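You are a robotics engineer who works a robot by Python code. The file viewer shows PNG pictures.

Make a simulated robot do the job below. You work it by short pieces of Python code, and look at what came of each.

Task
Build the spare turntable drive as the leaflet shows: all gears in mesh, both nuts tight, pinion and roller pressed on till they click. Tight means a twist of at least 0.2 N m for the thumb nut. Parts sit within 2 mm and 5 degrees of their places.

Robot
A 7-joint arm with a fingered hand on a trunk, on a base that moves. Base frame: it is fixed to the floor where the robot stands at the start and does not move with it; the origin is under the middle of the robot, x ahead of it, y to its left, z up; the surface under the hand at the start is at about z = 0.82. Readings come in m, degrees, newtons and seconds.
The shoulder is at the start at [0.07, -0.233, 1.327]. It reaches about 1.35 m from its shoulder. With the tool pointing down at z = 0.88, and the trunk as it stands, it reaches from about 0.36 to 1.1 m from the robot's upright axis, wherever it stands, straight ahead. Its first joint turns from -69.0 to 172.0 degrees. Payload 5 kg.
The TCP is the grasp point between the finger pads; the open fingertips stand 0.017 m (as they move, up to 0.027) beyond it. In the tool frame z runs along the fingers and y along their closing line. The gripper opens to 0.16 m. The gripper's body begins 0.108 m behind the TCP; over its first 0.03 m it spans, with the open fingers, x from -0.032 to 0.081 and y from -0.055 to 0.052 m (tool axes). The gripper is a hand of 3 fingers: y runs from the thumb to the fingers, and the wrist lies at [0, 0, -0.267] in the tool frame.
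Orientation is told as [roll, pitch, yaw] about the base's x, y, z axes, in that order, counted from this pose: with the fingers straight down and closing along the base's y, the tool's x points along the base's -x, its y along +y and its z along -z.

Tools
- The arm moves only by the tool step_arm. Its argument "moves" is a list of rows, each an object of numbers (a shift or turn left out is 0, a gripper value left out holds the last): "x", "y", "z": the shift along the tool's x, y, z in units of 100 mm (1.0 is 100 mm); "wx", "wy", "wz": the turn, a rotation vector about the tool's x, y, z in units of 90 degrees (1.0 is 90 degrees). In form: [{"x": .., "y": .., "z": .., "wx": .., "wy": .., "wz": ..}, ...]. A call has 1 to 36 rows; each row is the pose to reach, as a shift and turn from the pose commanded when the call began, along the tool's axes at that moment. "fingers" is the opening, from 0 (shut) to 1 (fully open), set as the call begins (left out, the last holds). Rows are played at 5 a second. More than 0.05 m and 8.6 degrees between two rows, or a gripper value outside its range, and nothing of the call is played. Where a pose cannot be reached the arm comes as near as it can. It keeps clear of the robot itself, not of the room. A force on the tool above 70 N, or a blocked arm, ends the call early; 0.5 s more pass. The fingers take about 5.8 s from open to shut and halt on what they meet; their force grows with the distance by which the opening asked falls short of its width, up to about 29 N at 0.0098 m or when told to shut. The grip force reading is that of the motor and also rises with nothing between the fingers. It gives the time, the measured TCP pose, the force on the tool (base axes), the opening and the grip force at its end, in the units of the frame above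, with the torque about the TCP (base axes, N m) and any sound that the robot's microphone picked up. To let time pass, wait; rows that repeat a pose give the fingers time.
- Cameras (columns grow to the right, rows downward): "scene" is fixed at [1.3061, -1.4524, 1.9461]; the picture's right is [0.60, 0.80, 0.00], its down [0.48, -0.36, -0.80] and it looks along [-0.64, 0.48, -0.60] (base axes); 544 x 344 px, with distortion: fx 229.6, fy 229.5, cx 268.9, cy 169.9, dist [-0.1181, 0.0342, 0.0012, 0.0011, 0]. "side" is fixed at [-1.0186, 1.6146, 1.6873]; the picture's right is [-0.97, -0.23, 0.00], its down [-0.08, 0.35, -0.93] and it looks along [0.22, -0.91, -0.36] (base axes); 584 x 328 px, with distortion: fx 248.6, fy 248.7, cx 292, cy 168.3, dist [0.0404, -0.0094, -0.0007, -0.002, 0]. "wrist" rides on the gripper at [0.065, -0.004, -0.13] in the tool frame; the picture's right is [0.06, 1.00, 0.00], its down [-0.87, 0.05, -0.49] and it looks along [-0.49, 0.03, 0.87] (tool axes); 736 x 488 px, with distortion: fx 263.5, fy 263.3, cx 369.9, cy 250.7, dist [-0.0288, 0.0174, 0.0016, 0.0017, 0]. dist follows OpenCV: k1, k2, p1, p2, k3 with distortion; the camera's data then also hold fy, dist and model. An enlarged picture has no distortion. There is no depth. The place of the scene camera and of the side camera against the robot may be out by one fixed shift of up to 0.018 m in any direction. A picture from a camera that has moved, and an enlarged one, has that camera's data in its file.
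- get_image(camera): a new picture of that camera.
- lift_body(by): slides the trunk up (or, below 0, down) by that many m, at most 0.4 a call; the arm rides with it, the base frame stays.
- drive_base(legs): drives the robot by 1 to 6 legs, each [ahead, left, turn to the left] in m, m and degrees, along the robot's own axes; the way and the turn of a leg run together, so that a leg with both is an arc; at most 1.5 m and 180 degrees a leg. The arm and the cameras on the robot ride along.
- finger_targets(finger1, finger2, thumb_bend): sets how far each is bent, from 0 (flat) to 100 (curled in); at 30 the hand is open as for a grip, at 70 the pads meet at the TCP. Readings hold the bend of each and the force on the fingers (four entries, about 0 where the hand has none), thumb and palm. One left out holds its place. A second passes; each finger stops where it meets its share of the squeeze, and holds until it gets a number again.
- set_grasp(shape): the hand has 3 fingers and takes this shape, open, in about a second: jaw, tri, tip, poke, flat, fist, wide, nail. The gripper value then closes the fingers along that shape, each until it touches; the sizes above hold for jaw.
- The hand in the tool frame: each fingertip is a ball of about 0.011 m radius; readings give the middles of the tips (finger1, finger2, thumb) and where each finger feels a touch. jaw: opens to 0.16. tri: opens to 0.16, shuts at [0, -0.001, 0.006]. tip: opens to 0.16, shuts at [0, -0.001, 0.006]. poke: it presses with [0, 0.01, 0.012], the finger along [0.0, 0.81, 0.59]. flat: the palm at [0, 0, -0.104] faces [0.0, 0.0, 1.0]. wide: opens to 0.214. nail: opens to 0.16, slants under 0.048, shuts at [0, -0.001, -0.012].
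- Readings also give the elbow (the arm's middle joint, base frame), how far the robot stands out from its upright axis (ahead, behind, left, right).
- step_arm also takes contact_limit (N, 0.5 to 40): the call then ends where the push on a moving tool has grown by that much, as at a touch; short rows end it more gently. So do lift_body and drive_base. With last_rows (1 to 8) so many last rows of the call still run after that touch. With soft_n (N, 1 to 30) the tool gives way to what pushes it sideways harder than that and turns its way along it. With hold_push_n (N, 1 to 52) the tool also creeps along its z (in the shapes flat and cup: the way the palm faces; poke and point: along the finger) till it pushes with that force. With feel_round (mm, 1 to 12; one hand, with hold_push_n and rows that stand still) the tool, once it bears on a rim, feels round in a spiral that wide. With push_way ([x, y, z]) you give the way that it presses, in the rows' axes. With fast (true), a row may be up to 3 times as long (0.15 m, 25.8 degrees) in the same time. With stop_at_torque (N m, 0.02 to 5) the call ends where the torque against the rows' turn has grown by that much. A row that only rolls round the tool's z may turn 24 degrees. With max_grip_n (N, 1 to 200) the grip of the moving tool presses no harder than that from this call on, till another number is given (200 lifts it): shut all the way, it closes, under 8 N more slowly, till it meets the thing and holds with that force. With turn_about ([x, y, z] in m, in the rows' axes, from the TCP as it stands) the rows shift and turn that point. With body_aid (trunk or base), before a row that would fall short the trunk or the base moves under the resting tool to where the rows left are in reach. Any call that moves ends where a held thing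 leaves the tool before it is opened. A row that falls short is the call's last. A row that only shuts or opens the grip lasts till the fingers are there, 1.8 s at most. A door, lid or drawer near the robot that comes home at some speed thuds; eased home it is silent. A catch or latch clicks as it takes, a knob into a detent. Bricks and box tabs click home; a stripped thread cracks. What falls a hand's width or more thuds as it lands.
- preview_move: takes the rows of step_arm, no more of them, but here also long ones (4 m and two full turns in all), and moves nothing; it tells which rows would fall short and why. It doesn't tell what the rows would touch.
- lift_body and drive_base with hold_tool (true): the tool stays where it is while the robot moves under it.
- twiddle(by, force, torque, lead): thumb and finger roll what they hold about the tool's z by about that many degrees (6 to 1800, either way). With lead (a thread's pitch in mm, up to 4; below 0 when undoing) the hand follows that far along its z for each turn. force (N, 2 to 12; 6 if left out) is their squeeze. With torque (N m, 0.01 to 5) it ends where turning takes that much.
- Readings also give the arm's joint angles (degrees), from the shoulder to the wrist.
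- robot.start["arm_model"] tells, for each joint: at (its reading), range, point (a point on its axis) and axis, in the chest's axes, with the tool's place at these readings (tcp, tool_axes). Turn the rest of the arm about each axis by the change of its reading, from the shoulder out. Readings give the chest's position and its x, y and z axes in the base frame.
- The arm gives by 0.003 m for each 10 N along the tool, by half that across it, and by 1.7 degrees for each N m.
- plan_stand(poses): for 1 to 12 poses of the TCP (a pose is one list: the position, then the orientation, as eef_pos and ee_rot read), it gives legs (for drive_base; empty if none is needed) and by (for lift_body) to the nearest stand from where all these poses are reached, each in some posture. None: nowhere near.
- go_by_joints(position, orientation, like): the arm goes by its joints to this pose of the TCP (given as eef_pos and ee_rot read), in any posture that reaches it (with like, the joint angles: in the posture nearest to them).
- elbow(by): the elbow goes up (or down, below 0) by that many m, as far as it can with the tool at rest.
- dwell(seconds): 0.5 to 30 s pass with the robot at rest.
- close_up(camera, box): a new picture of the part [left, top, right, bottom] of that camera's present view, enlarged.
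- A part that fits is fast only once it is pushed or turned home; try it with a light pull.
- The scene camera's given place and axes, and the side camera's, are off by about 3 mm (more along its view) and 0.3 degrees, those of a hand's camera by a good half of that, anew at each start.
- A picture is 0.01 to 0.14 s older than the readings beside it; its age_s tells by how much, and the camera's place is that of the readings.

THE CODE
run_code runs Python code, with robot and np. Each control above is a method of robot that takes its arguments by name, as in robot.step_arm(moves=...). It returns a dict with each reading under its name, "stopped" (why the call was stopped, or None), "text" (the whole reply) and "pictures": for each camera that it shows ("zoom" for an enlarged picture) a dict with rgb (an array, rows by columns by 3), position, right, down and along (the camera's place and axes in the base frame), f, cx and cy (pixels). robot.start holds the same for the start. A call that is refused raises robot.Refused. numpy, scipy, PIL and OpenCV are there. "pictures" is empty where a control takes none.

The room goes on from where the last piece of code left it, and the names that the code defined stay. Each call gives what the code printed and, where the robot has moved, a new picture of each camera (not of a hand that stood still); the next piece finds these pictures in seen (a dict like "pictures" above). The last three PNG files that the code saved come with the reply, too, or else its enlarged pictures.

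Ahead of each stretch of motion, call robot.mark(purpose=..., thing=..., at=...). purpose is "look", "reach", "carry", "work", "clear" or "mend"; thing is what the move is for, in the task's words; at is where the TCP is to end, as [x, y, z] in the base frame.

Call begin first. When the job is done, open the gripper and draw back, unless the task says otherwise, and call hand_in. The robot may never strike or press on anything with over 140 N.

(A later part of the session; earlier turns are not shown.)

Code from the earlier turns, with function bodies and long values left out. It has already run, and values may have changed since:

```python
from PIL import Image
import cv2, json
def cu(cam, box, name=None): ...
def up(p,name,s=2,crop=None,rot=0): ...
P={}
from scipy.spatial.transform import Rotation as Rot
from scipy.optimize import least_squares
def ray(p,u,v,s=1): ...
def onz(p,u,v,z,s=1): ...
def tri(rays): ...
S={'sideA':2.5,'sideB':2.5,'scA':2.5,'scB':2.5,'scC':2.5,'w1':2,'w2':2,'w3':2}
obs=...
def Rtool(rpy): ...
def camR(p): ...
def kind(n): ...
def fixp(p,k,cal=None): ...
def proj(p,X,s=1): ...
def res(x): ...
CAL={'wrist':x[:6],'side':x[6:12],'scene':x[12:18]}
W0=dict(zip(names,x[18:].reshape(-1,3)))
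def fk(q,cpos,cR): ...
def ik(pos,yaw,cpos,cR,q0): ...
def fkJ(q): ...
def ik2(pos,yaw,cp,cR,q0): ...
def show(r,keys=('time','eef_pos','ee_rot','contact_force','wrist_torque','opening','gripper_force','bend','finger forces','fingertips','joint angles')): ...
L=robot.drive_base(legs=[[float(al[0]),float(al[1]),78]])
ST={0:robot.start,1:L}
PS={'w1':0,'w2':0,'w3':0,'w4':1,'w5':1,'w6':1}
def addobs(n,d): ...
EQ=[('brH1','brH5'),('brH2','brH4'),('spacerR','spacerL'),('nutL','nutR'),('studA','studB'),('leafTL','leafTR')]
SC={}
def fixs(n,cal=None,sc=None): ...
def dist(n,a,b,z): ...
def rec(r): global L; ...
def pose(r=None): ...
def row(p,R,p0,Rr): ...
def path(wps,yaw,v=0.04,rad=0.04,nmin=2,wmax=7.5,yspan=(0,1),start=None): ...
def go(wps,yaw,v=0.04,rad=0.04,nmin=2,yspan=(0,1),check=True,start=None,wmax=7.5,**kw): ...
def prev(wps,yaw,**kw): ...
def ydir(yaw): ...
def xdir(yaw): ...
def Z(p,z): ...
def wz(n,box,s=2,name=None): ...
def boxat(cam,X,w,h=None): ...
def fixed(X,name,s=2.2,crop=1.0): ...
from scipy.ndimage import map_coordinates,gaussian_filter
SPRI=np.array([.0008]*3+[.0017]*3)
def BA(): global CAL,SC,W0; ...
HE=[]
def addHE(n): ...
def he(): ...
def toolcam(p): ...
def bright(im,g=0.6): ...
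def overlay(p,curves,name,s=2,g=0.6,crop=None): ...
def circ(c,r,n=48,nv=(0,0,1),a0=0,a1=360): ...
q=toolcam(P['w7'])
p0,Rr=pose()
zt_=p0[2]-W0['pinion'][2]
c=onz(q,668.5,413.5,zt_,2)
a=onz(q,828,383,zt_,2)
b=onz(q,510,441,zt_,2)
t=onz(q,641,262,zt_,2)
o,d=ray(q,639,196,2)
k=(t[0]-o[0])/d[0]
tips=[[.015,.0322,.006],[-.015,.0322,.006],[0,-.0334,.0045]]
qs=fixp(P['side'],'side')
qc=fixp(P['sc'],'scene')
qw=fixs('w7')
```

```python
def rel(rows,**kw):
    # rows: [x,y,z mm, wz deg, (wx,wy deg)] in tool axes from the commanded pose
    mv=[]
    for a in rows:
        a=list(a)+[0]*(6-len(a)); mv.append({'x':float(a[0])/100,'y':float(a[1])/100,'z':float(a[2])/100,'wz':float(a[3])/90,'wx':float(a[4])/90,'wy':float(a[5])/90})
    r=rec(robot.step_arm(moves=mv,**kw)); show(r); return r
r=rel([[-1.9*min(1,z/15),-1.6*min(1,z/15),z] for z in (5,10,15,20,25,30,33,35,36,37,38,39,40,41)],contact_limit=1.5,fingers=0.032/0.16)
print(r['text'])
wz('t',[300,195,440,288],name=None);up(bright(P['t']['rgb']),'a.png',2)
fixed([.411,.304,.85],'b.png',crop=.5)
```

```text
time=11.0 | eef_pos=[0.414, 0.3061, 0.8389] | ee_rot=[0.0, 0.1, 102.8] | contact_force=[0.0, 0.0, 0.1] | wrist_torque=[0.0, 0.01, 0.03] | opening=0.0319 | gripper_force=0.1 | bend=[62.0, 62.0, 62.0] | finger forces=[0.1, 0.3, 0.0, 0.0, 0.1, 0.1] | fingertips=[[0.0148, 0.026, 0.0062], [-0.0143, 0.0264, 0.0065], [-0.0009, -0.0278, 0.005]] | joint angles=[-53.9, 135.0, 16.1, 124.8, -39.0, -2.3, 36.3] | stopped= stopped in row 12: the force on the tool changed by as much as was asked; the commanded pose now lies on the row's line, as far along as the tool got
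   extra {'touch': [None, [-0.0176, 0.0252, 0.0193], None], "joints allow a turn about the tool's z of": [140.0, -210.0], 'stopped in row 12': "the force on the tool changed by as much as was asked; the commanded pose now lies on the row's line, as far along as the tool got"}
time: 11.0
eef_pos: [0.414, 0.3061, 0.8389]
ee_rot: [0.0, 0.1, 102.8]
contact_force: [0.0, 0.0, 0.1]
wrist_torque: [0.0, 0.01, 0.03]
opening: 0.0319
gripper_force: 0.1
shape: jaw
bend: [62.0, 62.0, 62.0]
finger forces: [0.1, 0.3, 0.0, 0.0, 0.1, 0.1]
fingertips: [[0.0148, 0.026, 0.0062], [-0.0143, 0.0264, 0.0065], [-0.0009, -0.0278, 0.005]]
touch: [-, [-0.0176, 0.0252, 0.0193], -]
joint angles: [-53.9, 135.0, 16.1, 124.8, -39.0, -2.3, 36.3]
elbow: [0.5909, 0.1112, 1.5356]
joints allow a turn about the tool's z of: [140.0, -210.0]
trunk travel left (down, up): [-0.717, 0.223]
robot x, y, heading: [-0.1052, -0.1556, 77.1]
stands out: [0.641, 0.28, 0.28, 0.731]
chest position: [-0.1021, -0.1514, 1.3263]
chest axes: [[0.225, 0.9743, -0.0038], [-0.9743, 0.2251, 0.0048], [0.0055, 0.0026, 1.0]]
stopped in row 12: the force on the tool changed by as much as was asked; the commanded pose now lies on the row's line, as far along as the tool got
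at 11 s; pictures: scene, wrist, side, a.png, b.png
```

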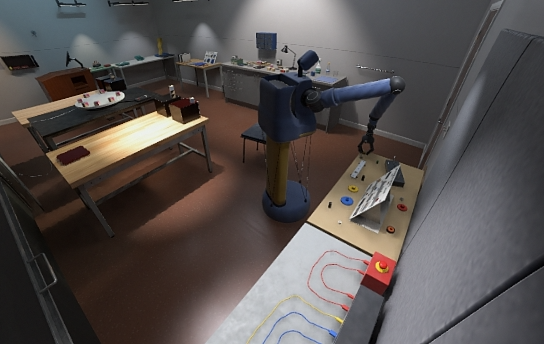

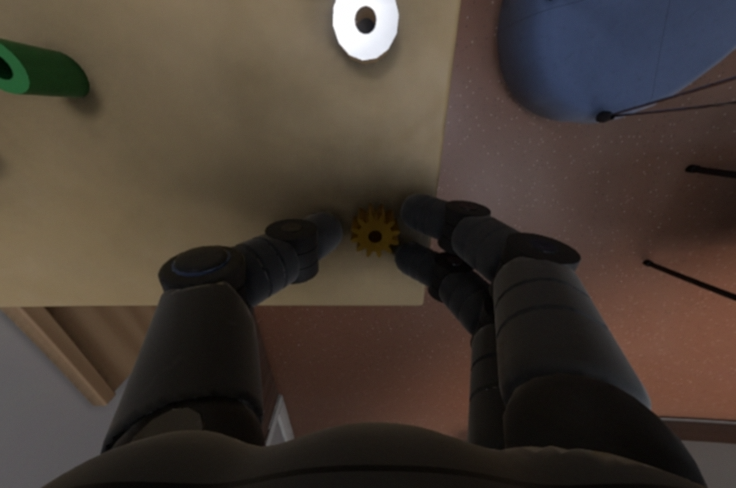

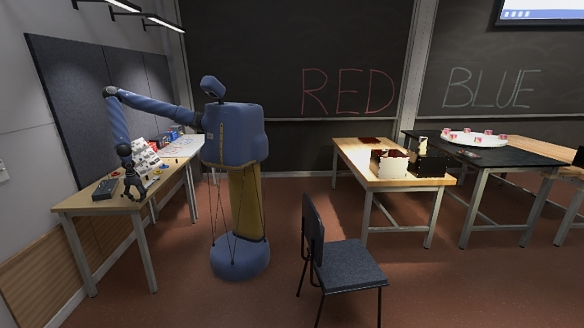

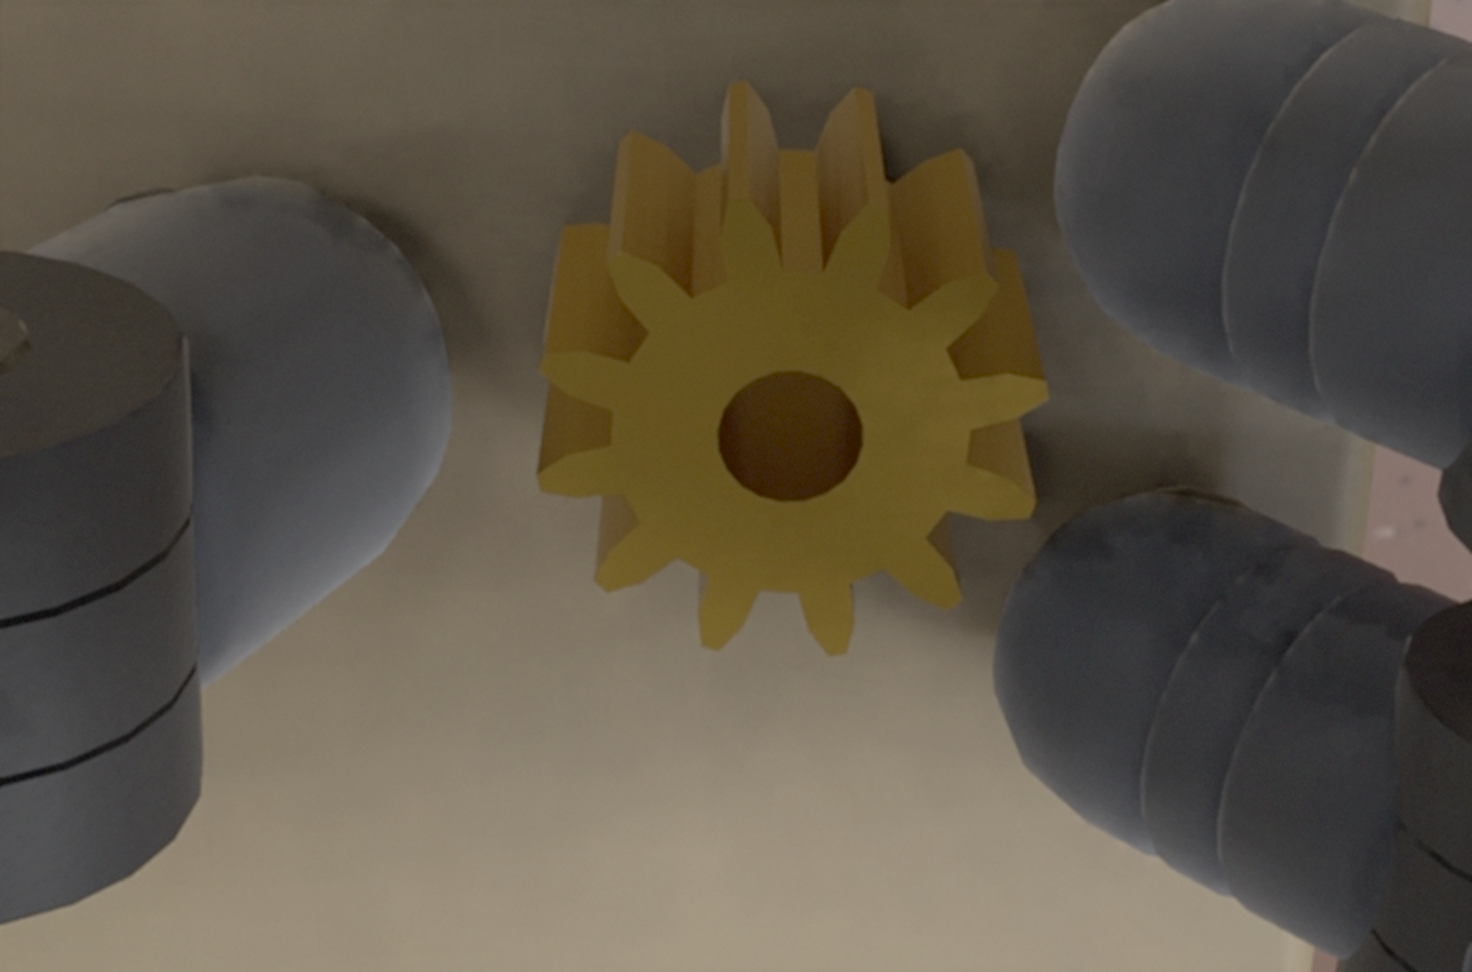

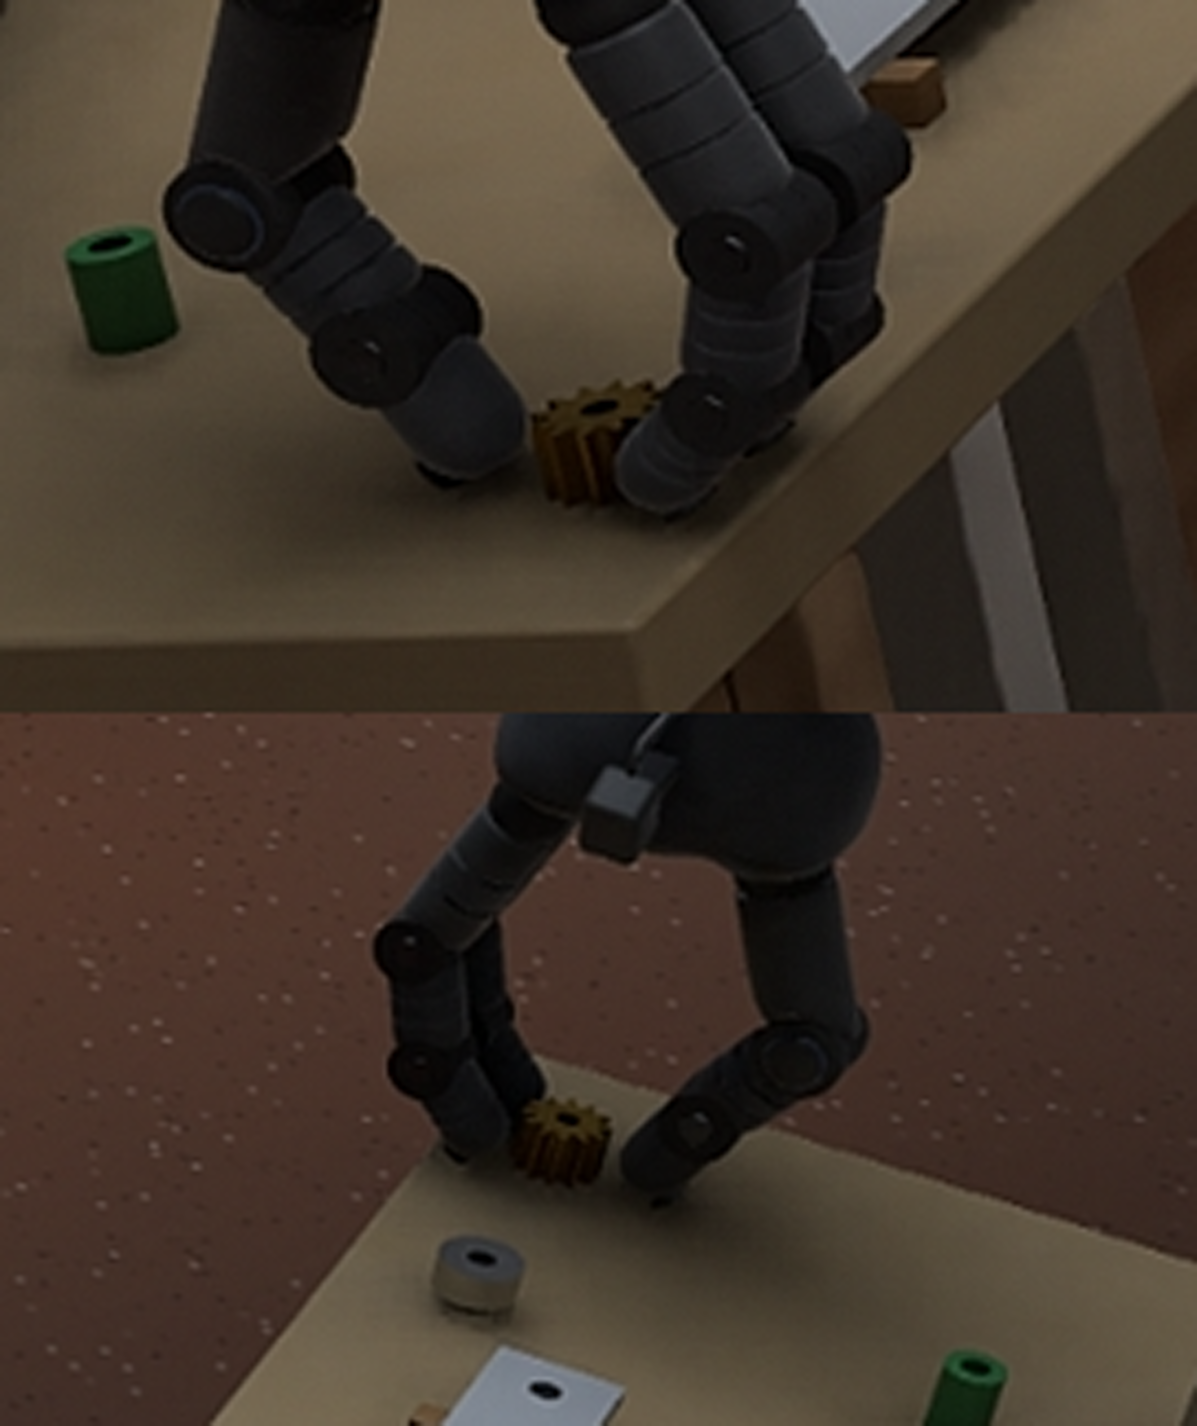

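```python
P['w10']=P['t'];S['w10']=2;PS['w10']=PS['t'];addHE('w10');addobs('w10',{'pinion':(790.5,436)})
r=rel([[0,0,-0.2]],fingers=0,max_grip_n=15)
wz('t',[300,195,440,288],name=None);up(bright(P['t']['rgb']),'a.png',2)
print(HE[-1][0])
```

```text
time=12.5 | eef_pos=[0.414, 0.3061, 0.8389] | ee_rot=[0.0, 0.1, 102.8] | contact_force=[-0.5, -0.2, -0.5] | wrist_torque=[0.02, -0.03, 0.0] | opening=0.0169 | gripper_force=10.6 | bend=[65.0, 68.0, 66.0] | finger forces=[10.1, 6.5, 0.0, 0.0, 13.4, 0.0] | fingertips=[[0.0154, 0.0194, 0.0054], [-0.0146, 0.016, 0.0053], [0.0002, -0.019, 0.0041]] | joint angles=[-53.9, 135.0, 16.1, 124.8, -39.0, -2.3, 36.3] | stopped= None
   extra {'touch': [[0.0119, 0.0126, 0.006], [-0.008, 0.0133, 0.0045], [0.0005, -0.0108, 0.0047]], "joints allow a turn about the tool's z of": [140.0, -210.0]}
[ 0.0649 -0.0033 -0.1302]
at 12 s; pictures: scene, wrist, side, a.png
```

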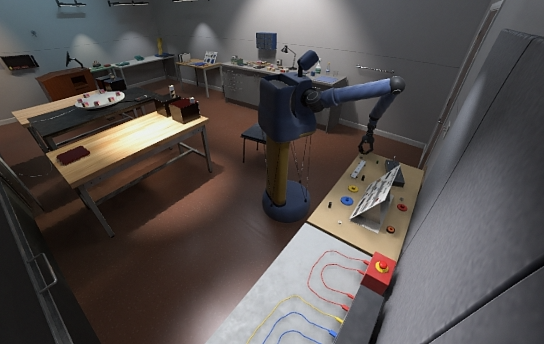

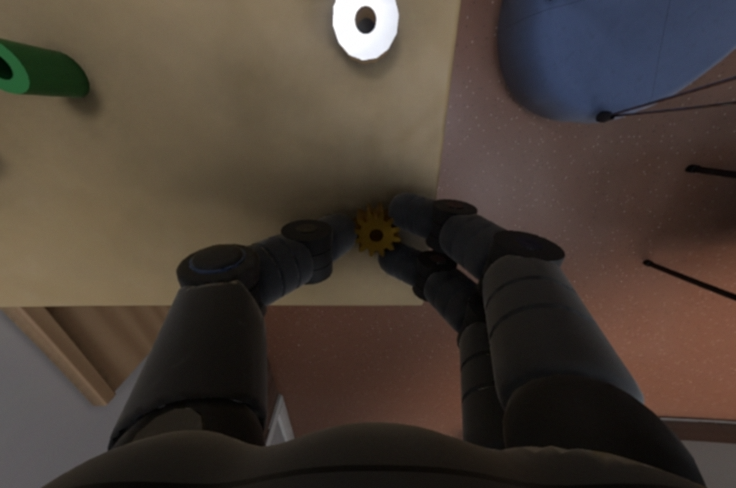

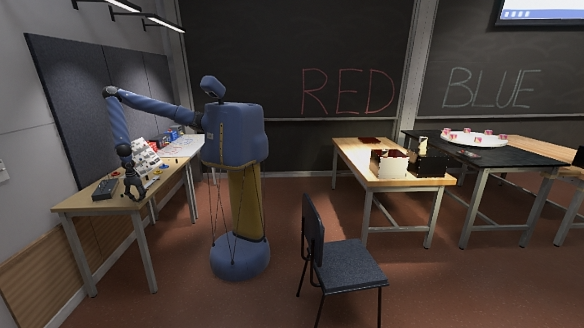

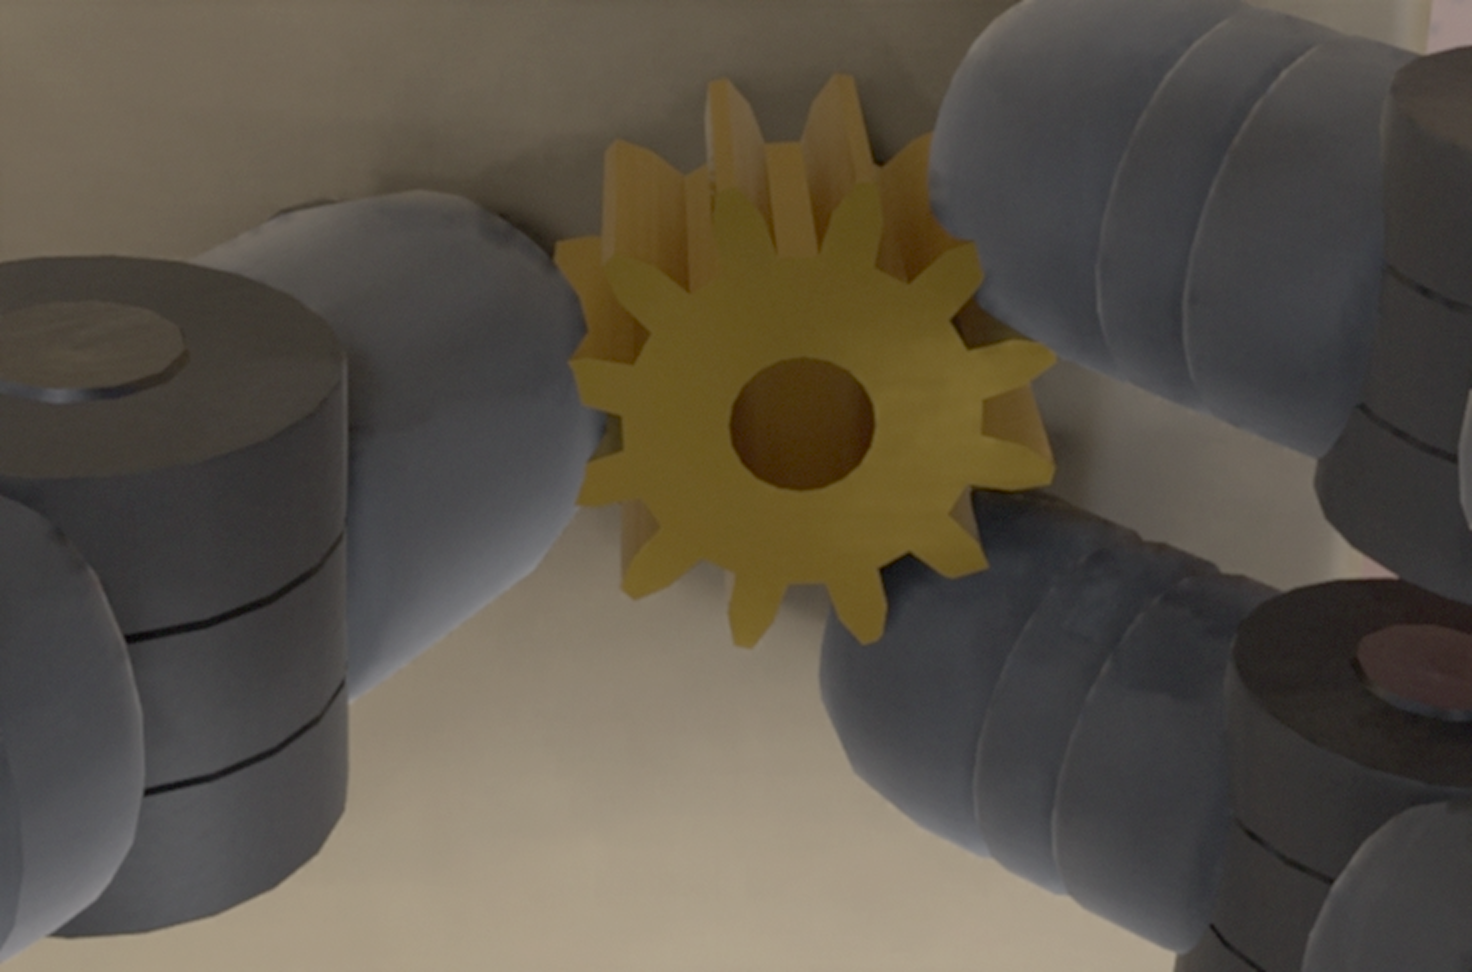

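```python
YW=126.9
tg=W0['motor']-ydir(YW)*0.003
robot.mark(purpose='carry',thing='pinion',at=Z(tg,.89).tolist())
p0,Rr=pose()
r=go([Z(p0,.93),Z(tg*.7+p0*.3,.968),Z(tg,.962)],YW,rad=.07,yspan=(.1,1))
wz('t',[300,195,440,288],name=None);up(bright(P['t']['rgb']),'a.png',2)
wz('t2',[270,0,480,280],name=None);up(bright(P['t2']['rgb']),'b.png',2)
```

```text
time=15.4 | eef_pos=[0.7029, 0.2971, 0.9624] | ee_rot=[0.0, -0.3, 126.8] | contact_force=[0.0, -0.1, -1.2] | wrist_torque=[0.01, 0.01, -0.02] | opening=0.0165 | gripper_force=10.2 | bend=[65.0, 67.0, 66.0] | finger forces=[8.1, 4.3, 0.0, 0.0, 9.6, 0.1] | fingertips=[[0.0154, 0.0194, 0.0054], [-0.0154, 0.0163, 0.0063], [0.0003, -0.0197, 0.0046]] | joint angles=[-30.7, 126.7, -4.7, 103.7, -43.5, 21.0, -17.7] | stopped= None
   extra {'touch': [[0.0121, 0.0118, 0.006], [-0.0079, 0.0123, 0.0068], [0.0011, -0.0116, 0.0045]], "joints allow a turn about the tool's z of": [200.0, -160.0]}
at 15 s; pictures: scene, wrist, side, a.png, b.png
```

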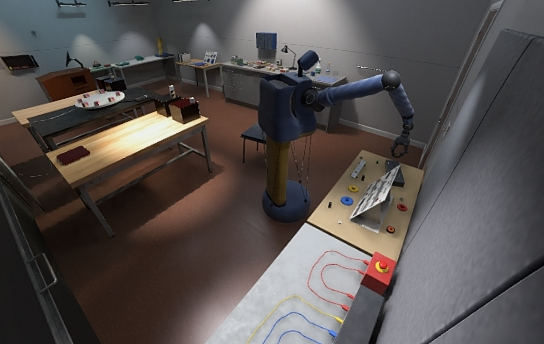

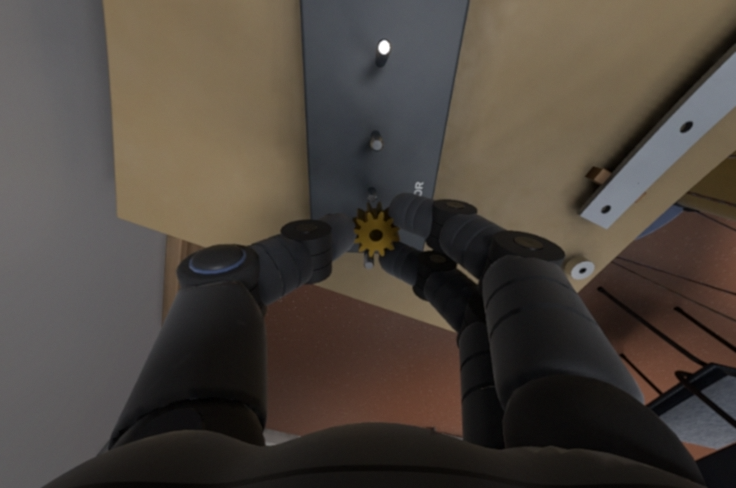

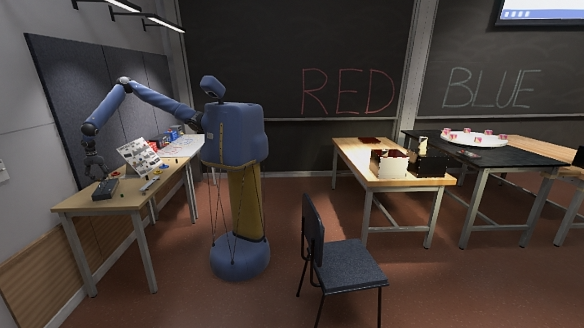

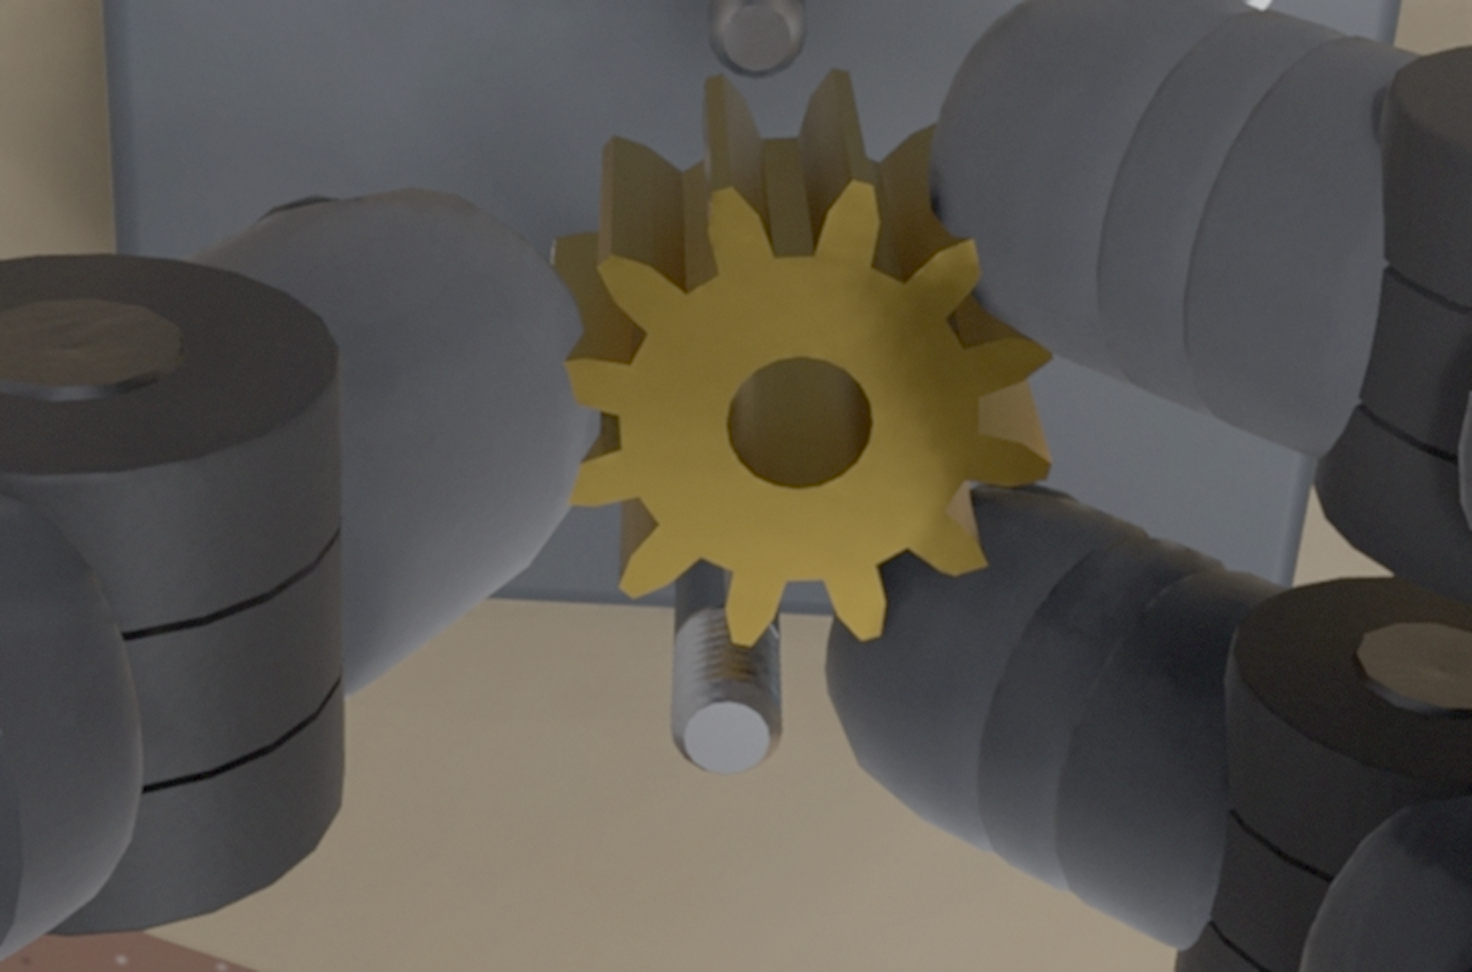

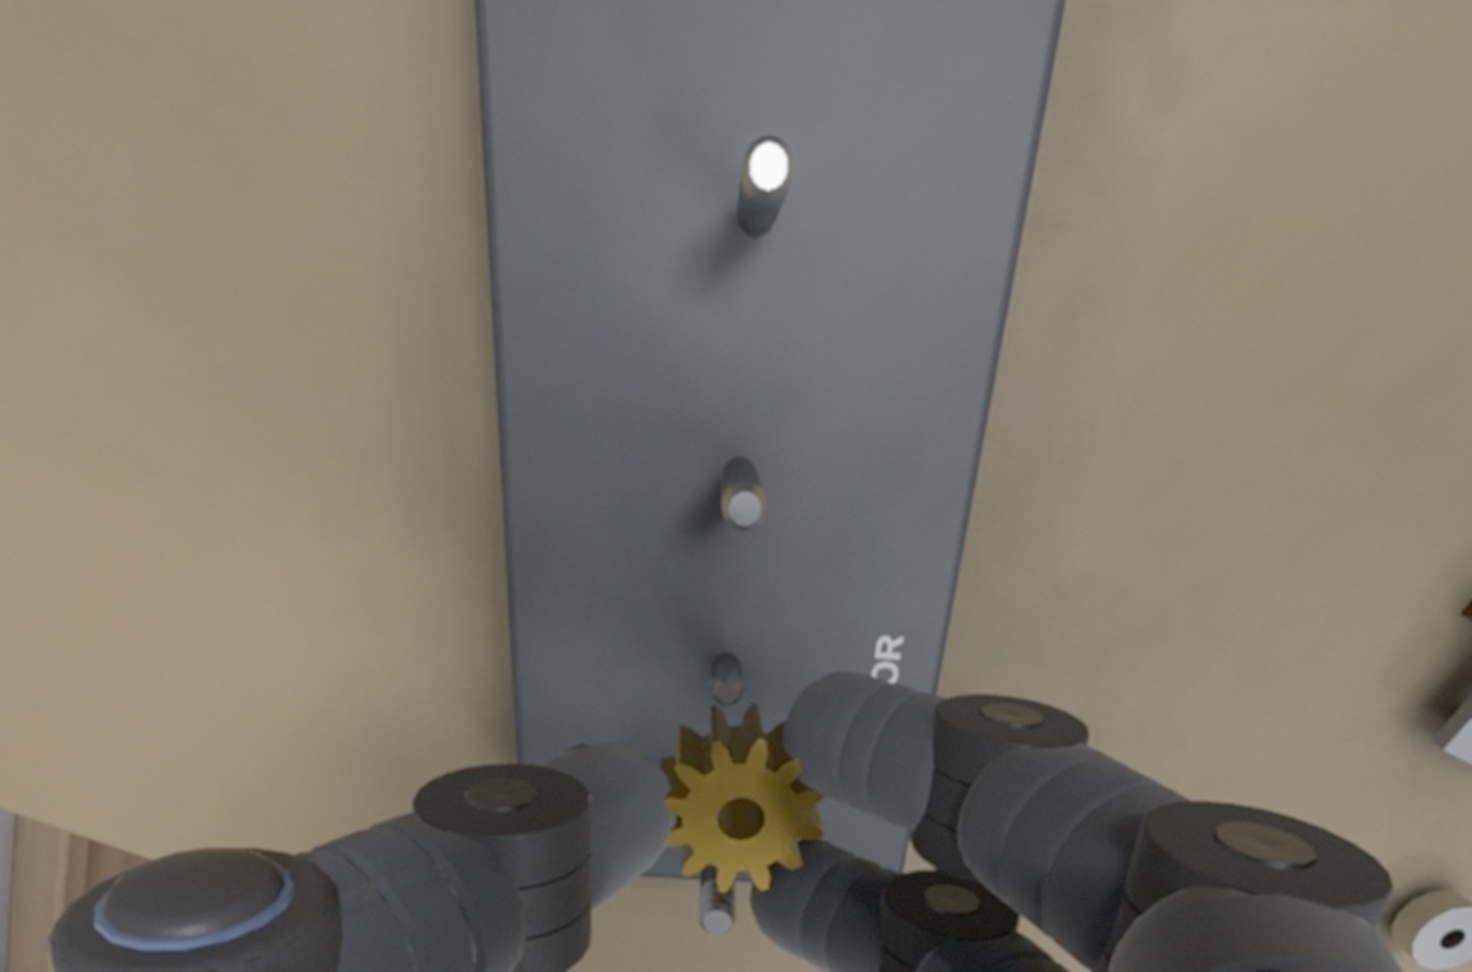

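```python
P['w11']=P['t'];S['w11']=2;PS['w11']=PS['t'];addHE('w11')
def rectify(q,c,half,res=0.00005,ex=None,ey=None):
    n=int(half/res); a=np.arange(-n,n+1)*res; A,B=np.meshgrid(a,a)
    ex=np.array([1.,0,0]) if ex is None else ex; ey=np.array([0,1.,0]) if ey is None else ey
    uv=proj(q,np.array(c)+A.reshape(-1,1)*ex+B.reshape(-1,1)*ey).reshape(2*n+1,2*n+1,2).astype(np.float32)
    return cv2.remap(q['rgb'],uv[...,0],uv[...,1],cv2.INTER_CUBIC,borderMode=cv2.BORDER_REPLICATE),n
def findcirc(q,c,r,search=.003,dr=0.08,arc=None):
    res=0.00005 if r<.008 else .0001; im,n=rectify(q,c,r*(1+dr)+search+.001,res); g=np.log(im.astype(float)+12)
    gx=gaussian_filter(g,(2,2,0),order=(0,1,0));gy=gaussian_filter(g,(2,2,0),order=(1,0,0))
    a=np.linspace(0,2*np.pi,64,endpoint=False) if arc is None else np.radians(np.linspace(*arc,64)); ca,sa=np.cos(a),np.sin(a)
    m=int(search/res); best=(-1,)
    oy,ox=np.mgrid[-m:m+1:2,-m:m+1:2]
    for rr in np.linspace(r*(1-dr),r*(1+dr),7)/res:
        X=np.round(n+ox[...,None]+rr*ca).astype(int);Y=np.round(n+oy[...,None]+rr*sa).astype(int)
        s=np.sqrt(np.linalg.norm(gx[Y,X]*ca[:,None]+gy[Y,X]*sa[:,None],axis=-1)).mean(-1); i=np.unravel_index(s.argmax(),s.shape)
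        if s[i]>best[0]: best=(s[i],ox[i],oy[i],rr)
    def sc(x):
        co=[n+x[1]+x[2]*sa,n+x[0]+x[2]*ca]
        return -np.sqrt(np.sqrt(sum((map_coordinates(gx[...,k],co,order=1)*ca+map_coordinates(gy[...,k],co,order=1)*sa)**2 for k in range(3)))).mean()
    from scipy.optimize import minimize
    x0=np.array(best[1:],float); x=minimize(sc,x0,method='Nelder-Mead',options={'initial_simplex':np.vstack([x0,x0+np.eye(3)]),'xatol':.02}).x
    return np.array(c)+[x[0]*res,x[1]*res,0],x[2]*res
RAD={'motor':.003,'pin1':.003,'pin2':.003,'pin3':.003,'studA':.003,'studB':.003,'brH1':.0047,'brH2':.0047,'brH3':.0047,'brH5':.0047,'brH4':.012,'nutL':.0042,'nutR':.0042,'green':.0044,'white':.0044,'spacerL':.0044,'spacerR':.0044,'red':.0043,'yellow':.0043}
CNT=[100]
def tile(q,c,r,label='',sz=300):
    uv=proj(q,c)[0]; h=max(25,int(np.abs(proj(q,circ(c,r))-uv).max()*1.9)); s=sz/(2*h)
    M=np.array([[s,0,sz/2-s*uv[0]],[0,s,sz/2-s*uv[1]]]); im=cv2.warpAffine(bright(q['rgb'],.7),M,(sz,sz),flags=cv2.INTER_CUBIC)
    for u,v in proj(q,circ(c,r,24))@M[:,:2].T+M[:,2]: cv2.circle(im,(int(u*16),int(v*16)),18,(255,0,255),-1,cv2.LINE_AA,4)
    cv2.putText(im,label,(4,16),0,.55,(255,255,0),1); return im
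def measure(keys,name='c.png',search=.003):
    cur=robot.get_image(camera='wrist')['pictures']['wrist']; seen['wrist']=cur; T=[]; out={}
    for k in keys:
        CNT[0]+=1;n='w%d'%CNT[0]; wz(n,boxat('wrist',W0[k],110),s=1); q=fixs(n)
        c,r=findcirc(q,W0[k],RAD[k],search); addobs(n,{k:proj(q,c)[0]}); out[k]=(n,*proj(q,c)[0])
        print(n,k,'off',((c-W0[k])*1000).round(2),'r',round(r*1000,2)); T.append(tile(q,c,r,k))
    while len(T)%4 and len(T)>4: T.append(T[0]*0)
    Image.fromarray(np.vstack([np.hstack(T[i:i+4]) for i in range(0,len(T),4)])).save(name); return out
M=measure(['motor','pin1','pin2','studA','brH1','brH2','nutL'])
def gearpnp(q,top,bot,cen,s,N=12,r=None,h=None,z=None,upright=False,x0=None):
    # top: {index:(u,v)} tooth tips, index rising with tool angle
    def mod(x):
        rr=r or x[6]; hh=h or x[7]; R=Rot.from_rotvec([0,0,0] if upright else [x[3],x[4],0]).as_matrix(); c=np.array([x[0],x[1],z if z is not None else x[2]])
        f=lambda i,zz:c+R@[rr*np.cos(x[5]+2*np.pi*i/N),rr*np.sin(x[5]+2*np.pi*i/N),zz]
        return np.array([f(i,0) for i in top]+[f(i,hh) for i in bot]+[c]),c,R,rr,hh
    U=np.array(list(top.values())+list(bot.values())+[cen])
    so=least_squares(lambda x:(proj(q,mod(x)[0],s)-U).ravel(),x0 or [0,.003,0,0,0,-.26,.014,.018],x_scale=[.001]*3+[.05]*3+[.001]*2)
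    _,c,R,rr,hh=mod(so.x); print('top',c*1000,'bottom',(c+R[:,2]*hh)*1000,'tilt',np.degrees(so.x[3:5]),'phase',np.degrees(so.x[5]),'r,h',rr*1000,hh*1000,'rms',np.sqrt((so.fun**2).mean())); return c,R,rr,hh
t0=dict(enumerate([(738,202),(878,207),(993,280),(1046,391),(1033,507),(955,602),(836,655),(710,648),(602,584),(541,479),(546,363),(616,257)]))
c,R,rr,hh=gearpnp(toolcam(P['w10']),t0,{0:(738,82),1:(864,90),2:(968,153),11:(627,137),10:(563,233)},(790.5,436),2,z=.0013,upright=True)
gearpnp(toolcam(P['w10']),t0,{0:(738,82),1:(864,90),2:(968,153),11:(627,137),10:(563,233)},(790.5,436),2,z=.0013)
t1=dict(enumerate([(721,189),(862,183),(975,245),(1050,354),(1049,469),(984,562),(871,638),(743,645),(627,593),(572,497),(567,368),(606,263)]))
t1={k:v for k,v in t1.items() if k not in (2,5,9,10)}
c,R,_,_=gearpnp(toolcam(P['w11']),t1,{0:(714,76),1:(840,70),11:(609,141)},(800,423),2,r=rr,h=hh)
```

```text
w101 motor off [-0.82  1.07  0.  ] r 2.94
w102 pin1 off [-0.41  0.47  0.  ] r 2.82
w103 pin2 off [-0.06  0.37  0.  ] r 2.85
w104 studA off [-0.59  1.26  0.  ] r 3.03
w105 brH1 off [ 0.02 -0.29  0.  ] r 4.63
w106 brH2 off [-0.16 -0.52  0.  ] r 4.64
w107 nutL off [-0.06 -0.2   0.  ] r 4.13
top [0.8985 2.9214 1.3   ] bottom [ 0.8985  2.9214 19.2456] tilt [-217.6891  -78.9366] phase -15.235106705547086 r,h 13.758171826966079 17.94559372383139 rms 1.360551517721373
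top [0.8957 2.9232 1.3   ] bottom [ 0.9902  2.9096 19.038 ] tilt [0.0441 0.3053] phase -15.230709492180425 r,h 13.768046517732946 17.73828071710363 rms 1.3379743862419164
top [2.0632 3.2839 0.5093] bottom [ 1.8738  2.7684 18.4465] tilt [ 1.6461 -0.605 ] phase -20.966479988873715 r,h 13.758171826966079 17.94559372383139 rms 1.192177460402119
at 15 s; pictures: c.png
```

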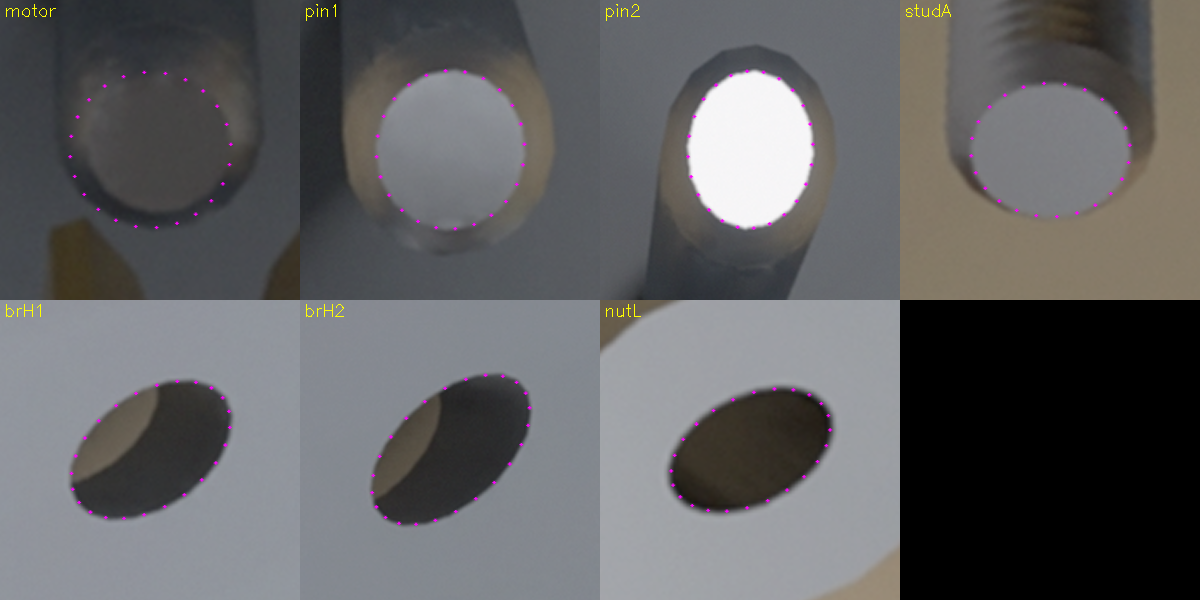

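```python
obs['motor']=[o for o in obs['motor'] if o[0]!='w101'];addobs('w11',{'motor':(757,31)})
P['w10f']=ST[PS['w10']]['pictures']['wrist'];PS['w10f']=PS['w10'];S['w10f']=1
q=fixs('w10f');c_,r_=findcirc(q,W0['nutL'],.0042);print(c_-W0['nutL'],r_);addobs('w10f',{'nutL':proj(q,c_)[0]})
SIG={'w10f':.25}
EQ+=[('pin1','pin2'),('brH1','brH2')]
def BA(verbose=False):
    global CAL,SC,W0
    names=[k for k in obs if len(obs[k])>1]; used=sorted({o[0] for k in names for o in obs[k]}); sts=sorted({PS[n] for n in used if n in PS})
    X0=np.array([W0[k] if k in W0 else tri([ray(fixs(n),u,v,S[n]) for n,u,v in obs[k]])[0] for k in names]); ns=len(sts)*6
    O=[(i,n,u,v) for i,k in enumerate(names) for n,u,v in obs[k]]
    pi=np.array([o[0] for o in O]); ci=np.array([['wrist','side','scene'].index(kind(o[1])) for o in O]); si=np.array([sts.index(PS[o[1]]) if o[1] in PS else len(sts) for o in O])
    Rc=np.array([camR(P[o[1]]) for o in O]); tc=np.array([P[o[1]]['position'] for o in O])
    d=np.array([camR(P[n]).T@ray(fixp(P[n],'z',{'z':np.zeros(6)}),u,v,S[n])[1] for _,n,u,v in O]); xy=d[:,:2]/d[:,2:]; w=np.array([P[o[1]]['f']/SIG.get(o[1],.75) for o in O])[:,None]
    ix={k:i for i,k in enumerate(names)}
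    def res(x):
        cal=x[:18].reshape(3,6)[ci]; sc=np.vstack([x[18:18+ns].reshape(-1,6),np.zeros(6)])[si]; X=x[18+ns:].reshape(-1,3)
        Y=np.einsum('nji,nj->ni',Rc,X[pi]-tc); Y=Rot.from_rotvec(-cal[:,3:]).apply(Y-cal[:,:3]); Y=Rot.from_rotvec(-sc[:,3:]).apply(Y-sc[:,:3])
        return np.concatenate([((Y[:,:2]/Y[:,2:]-xy)*w).ravel(),x[:3]/.0017,x[3:6]/.003,x[6:9]/.01,x[9:12]/.005,x[12:15]/.01,x[15:18]/.005,(x[18:18+ns].reshape(-1,6)/SPRI).ravel(),[(X[ix[a],2]-X[ix[b],2])/.0002 for a,b in EQ if a in ix and b in ix]])
    sol=least_squares(res,np.r_[CAL['wrist'],CAL['side'],CAL['scene'],np.concatenate([SC.get(s,np.zeros(6)) for s in sts]),X0.ravel()],loss='soft_l1',x_scale=.001,max_nfev=40)
    x=sol.x; CAL={'wrist':x[:6],'side':x[6:12],'scene':x[12:18]};SC=dict(zip(sts,x[18:18+ns].reshape(-1,6))); W0.update(zip(names,x[18+ns:].reshape(-1,3))); C=np.linalg.inv(sol.jac.T@sol.jac)
    e=np.linalg.norm(sol.fun[:2*len(O)].reshape(-1,2),axis=1)
    print('wrist',(CAL['wrist']*1000).round(1),'sd',(np.sqrt(np.diag(C))[:6]*1000).round(1),'worst',[(names[O[i][0]],O[i][1],round(float(e[i]),1)) for i in np.argsort(-e)[:3]],'last',(SC[sts[-1]]*1000).round(1))
    if verbose: print({k:(v*1000).round(1).tolist() for k,v in SC.items()})
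BA(True)
for k in ('pinion','nutL','green','studA','motor','pin1','pin2','pin3','studB','brH1','brH2'): print(k,W0[k])
def w2t(n,X):
    q=fixs(n); t,R=he(); return t+R@(camR(q).T@(np.array(X)-q['position']))
def downt(n): q=fixs(n); t,R=he(); return R@(camR(q).T@[0,0,-1])
for n in ('w7','w10'): print(n,w2t(n,W0['pinion'])*1000,downt(n))
c,R,rr,hh=gearpnp(toolcam(P['w10']),t0,{0:(738,82),1:(864,90),2:(968,153),11:(627,137),10:(563,233)},(790.5,436),2,z=w2t('w10',W0['pinion'])[2],upright=True)
c,R,_,_=gearpnp(toolcam(P['w11']),t1,{0:(714,76),1:(840,70),11:(609,141)},(800,423),2,r=rr,h=hh)
print('motor in tool',w2t('w11',W0['motor'])*1000,downt('w11'))
```

```text
Traceback (most recent call last):
  File "code22", line 3, in <module>
    P['w10f']=ST[PS['w10']]['pictures']['wrist'];PS['w10f']=PS['w10'];S['w10f']=1
              ~~~~~~~~~~~~~~~~~~~~~~~~~^^^^^^^^^
KeyError: 'wrist'
at 15 s; pictures: none, as the robot has not moved
```

```python
P['w10f']=dict(robot.start['pictures']['wrist']);P['w10f'].update({k:P['w10'][k] for k in ('position','right','down','along')});PS['w10f']=PS['w10'];S['w10f']=1
addobs('w10f',{'nutL':(365,19.5)})
SIG={'w10f':.6}
EQ+=[('pin1','pin2'),('brH1','brH2')]
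def BA(verbose=False):
    global CAL,SC,W0
    names=[k for k in obs if len(obs[k])>1]; used=sorted({o[0] for k in names for o in obs[k]}); sts=sorted({PS[n] for n in used if n in PS})
    X0=np.array([W0[k] if k in W0 else tri([ray(fixs(n),u,v,S[n]) for n,u,v in obs[k]])[0] for k in names]); ns=len(sts)*6
    O=[(i,n,u,v) for i,k in enumerate(names) for n,u,v in obs[k]]
    pi=np.array([o[0] for o in O]); ci=np.array([['wrist','side','scene'].index(kind(o[1])) for o in O]); si=np.array([sts.index(PS[o[1]]) if o[1] in PS else len(sts) for o in O])
    Rc=np.array([camR(P[o[1]]) for o in O]); tc=np.array([P[o[1]]['position'] for o in O])
    d=np.array([camR(P[n]).T@ray(fixp(P[n],'z',{'z':np.zeros(6)}),u,v,S[n])[1] for _,n,u,v in O]); xy=d[:,:2]/d[:,2:]; w=np.array([P[o[1]]['f']/SIG.get(o[1],.75) for o in O])[:,None]
    ix={k:i for i,k in enumerate(names)}
    def res(x):
        cal=x[:18].reshape(3,6)[ci]; sc=np.vstack([x[18:18+ns].reshape(-1,6),np.zeros(6)])[si]; X=x[18+ns:].reshape(-1,3)
        Y=np.einsum('nji,nj->ni',Rc,X[pi]-tc); Y=Rot.from_rotvec(-cal[:,3:]).apply(Y-cal[:,:3]); Y=Rot.from_rotvec(-sc[:,3:]).apply(Y-sc[:,:3])
        return np.concatenate([((Y[:,:2]/Y[:,2:]-xy)*w).ravel(),x[:3]/.0017,x[3:6]/.003,x[6:9]/.01,x[9:12]/.005,x[12:15]/.01,x[15:18]/.005,(x[18:18+ns].reshape(-1,6)/SPRI).ravel(),[(X[ix[a],2]-X[ix[b],2])/.0002 for a,b in EQ if a in ix and b in ix]])
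    sol=least_squares(res,np.r_[CAL['wrist'],CAL['side'],CAL['scene'],np.concatenate([SC.get(s,np.zeros(6)) for s in sts]),X0.ravel()],loss='soft_l1',x_scale=.001,max_nfev=40)
    x=sol.x; CAL={'wrist':x[:6],'side':x[6:12],'scene':x[12:18]};SC=dict(zip(sts,x[18:18+ns].reshape(-1,6))); W0.update(zip(names,x[18+ns:].reshape(-1,3))); C=np.linalg.inv(sol.jac.T@sol.jac)
    e=np.linalg.norm(sol.fun[:2*len(O)].reshape(-1,2),axis=1)
    print('wrist',(CAL['wrist']*1000).round(1),'sd',(np.sqrt(np.diag(C))[:6]*1000).round(1),'worst',[(names[O[i][0]],O[i][1],round(float(e[i]),1)) for i in np.argsort(-e)[:3]],'last',(SC[sts[-1]]*1000).round(1))
    if verbose: print({k:(v*1000).round(1).tolist() for k,v in SC.items()})
BA(True)
for k in ('pinion','nutL','green','studA','motor','pin1','pin2','pin3','studB','brH1','brH2'): print(k,W0[k])
def w2t(n,X):
    q=fixs(n); t,R=he(); return t+R@(camR(q).T@(np.array(X)-q['position']))
def downt(n): q=fixs(n); t,R=he(); return R@(camR(q).T@[0,0,-1])
for n in ('w7','w10'): print(n,w2t(n,W0['pinion'])*1000,downt(n))
c,R,rr,hh=gearpnp(toolcam(P['w10']),t0,{0:(738,82),1:(864,90),2:(968,153),11:(627,137),10:(563,233)},(790.5,436),2,z=w2t('w10',W0['pinion'])[2],upright=True)
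c,R,_,_=gearpnp(toolcam(P['w11']),t1,{0:(714,76),1:(840,70),11:(609,141)},(800,423),2,r=rr,h=hh)
print('motor in tool',w2t('w11',W0['motor'])*1000,downt('w11'))
```

```text
wrist [-0.1 -0.9 -0.4 -1.8  1.5 -1.1] sd [0.9 1.3 1.6 2.  1.7 1.7] worst [('studB', 'scA', 1.7), ('studB', 'sideB', 1.2), ('blue', 'scC', 1.2)] last [-0.  -0.1  0.1 -0.5 -0.5  0.8]
{0: [-0.0, -0.1, -0.2, 0.1, 0.7, -1.2], 1: [0.1, 0.5, 0.5, -0.7, 0.3, 0.3], 2: [-0.3, -0.3, -0.4, 0.4, 0.1, -1.0], 3: [0.1, -0.1, -0.1, 0.1, -0.2, 0.6], 5: [-0.0, -0.1, 0.1, -0.5, -0.5, 0.8]}
pinion [0.4108 0.3044 0.8376]
nutL [0.4421 0.2153 0.8353]
green [0.5739 0.2724 0.8435]
studA [0.6782 0.3277 0.9286]
motor [0.7016 0.2967 0.8886]
pin1 [0.7282 0.2612 0.9209]
pin2 [0.7575 0.2221 0.9208]
pin3 [0.7901 0.1788 0.9174]
studB [0.8285 0.1271 0.9286]
brH1 [0.5009 0.1624 0.8393]
brH2 [0.5244 0.0832 0.8393]
w7 [-1.6659  1.4567 38.5346] [-0.0009  0.0002  1.    ]
w10 [0.9673 3.0596 1.3819] [-0.0011  0.0011  1.    ]
top [0.9389 3.0993 1.3819] bottom [ 0.9389  3.0993 19.322 ] tilt [-323.5761   -3.1439] phase -15.239511706172653 r,h 13.766631374459331 17.940183202261892 rms 1.3581654665018572
top [2.106  3.4627 0.589 ] bottom [ 1.9141  2.9442 18.5207] tilt [ 1.6562 -0.6131] phase -20.96577016707027 r,h 13.766631374459331 17.940183202261892 rms 1.1956338132229178
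motor in tool [-0.7022  1.7843 74.4636] [ 0.0051 -0.0009  1.    ]
at 15 s; pictures: none, as the robot has not moved
```

```python
def aim(b,ax,tg,dn,gap,wz=0):
    ax=np.array(ax)/np.linalg.norm(ax); Rm=Rot.from_rotvec(np.array(dn)*np.radians(wz))*Rot.from_rotvec(np.cross(ax,dn)); t=(np.array(tg)-np.array(dn)*gap-Rm.apply(b))*1000; w=np.degrees(Rm.as_rotvec())
    return np.r_[t,w[2],w[0],w[1]]
def approach(a,step=14,nmin=3):
    n=max(nmin,int(np.ceil(abs(a[2])/step))+1); rows=[]
    for i in range(1,n+1):
        s=i/n; sz=.5*s+.5*(3*s*s-2*s**3); sl=min(1,sz/.6); r_=np.array(a)*sl; r_[2]=a[2]*sz; rows.append(r_)
    return rows
PINR,PINH=rr,hh
a=aim(c+R[:,2]*hh,R[:,2],w2t('w11',W0['motor']),downt('w11'),.003);print(a)
r=rel(approach(a))
M=measure(['pin1','studA','brH1','nutL']);BA()
wz('w12',[300,195,440,288]);addHE('w12');up(bright(P['w12']['rgb']),'a.png',2)
print('motor in tool',w2t('w12',W0['motor'])*1000,downt('w12'))
c,R,_,_=gearpnp(toolcam(P['w11']),t1,{0:(714,76),1:(840,70),11:(609,141)},(800,423),2,r=rr,h=hh);print(R[:,2])
```

```text
[-2.9218 -1.6736 53.0649  0.0089 -1.6019  0.9025]
time=16.7 | eef_pos=[0.7033, 0.3005, 0.9082] | ee_rot=[1.7, 0.7, 126.7] | contact_force=[0.6, -0.4, -0.3] | wrist_torque=[0.02, -0.02, -0.02] | opening=0.0166 | gripper_force=10.7 | bend=[66.0, 67.0, 66.0] | finger forces=[8.1, 4.4, 0.1, 0.0, 9.5, 0.0] | fingertips=[[0.0154, 0.0194, 0.0054], [-0.0154, 0.0163, 0.0063], [-0.0005, -0.0202, 0.0051]] | joint angles=[-38.7, 126.5, -1.6, 101.1, -41.6, 20.3, -17.2] | stopped= None
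   extra {'touch': [[0.0121, 0.0123, 0.0058], [-0.008, 0.0124, 0.0062], [0.002, -0.0109, 0.0047]], "joints allow a turn about the tool's z of": [200.0, -170.0]}
w108 pin1 off [-0.58 -1.62  0.  ] r 2.83
w109 studA off [-0.87 -1.2   0.  ] r 3.03
w110 brH1 off [-0.81 -1.51  0.  ] r 4.64
w111 nutL off [-1.   -1.35  0.  ] r 4.15
wrist [-0.4 -0.9 -0.6 -1.7  1.5 -0.5] sd [0.8 1.3 1.7 2.  1.6 1.6] worst [('studB', 'scA', 1.8), ('studB', 'sideB', 1.4), ('blue', 'scC', 1.2)] last [-1.   0.3  0.6  0.3  0.8 -0.1]
motor in tool [ 2.5453  3.0999 20.6272] [-0.0134 -0.0302  0.9995]
top [2.261  3.1893 0.2718] bottom [ 2.0746  2.6754 18.2036] tilt [ 1.6415 -0.5954] phase -20.939338867110706 r,h 13.766631374459331 17.940183202261892 rms 1.195633812723937
[-0.0104 -0.0286  0.9995]
at 17 s; pictures: scene, wrist, side, c.png, a.png
```

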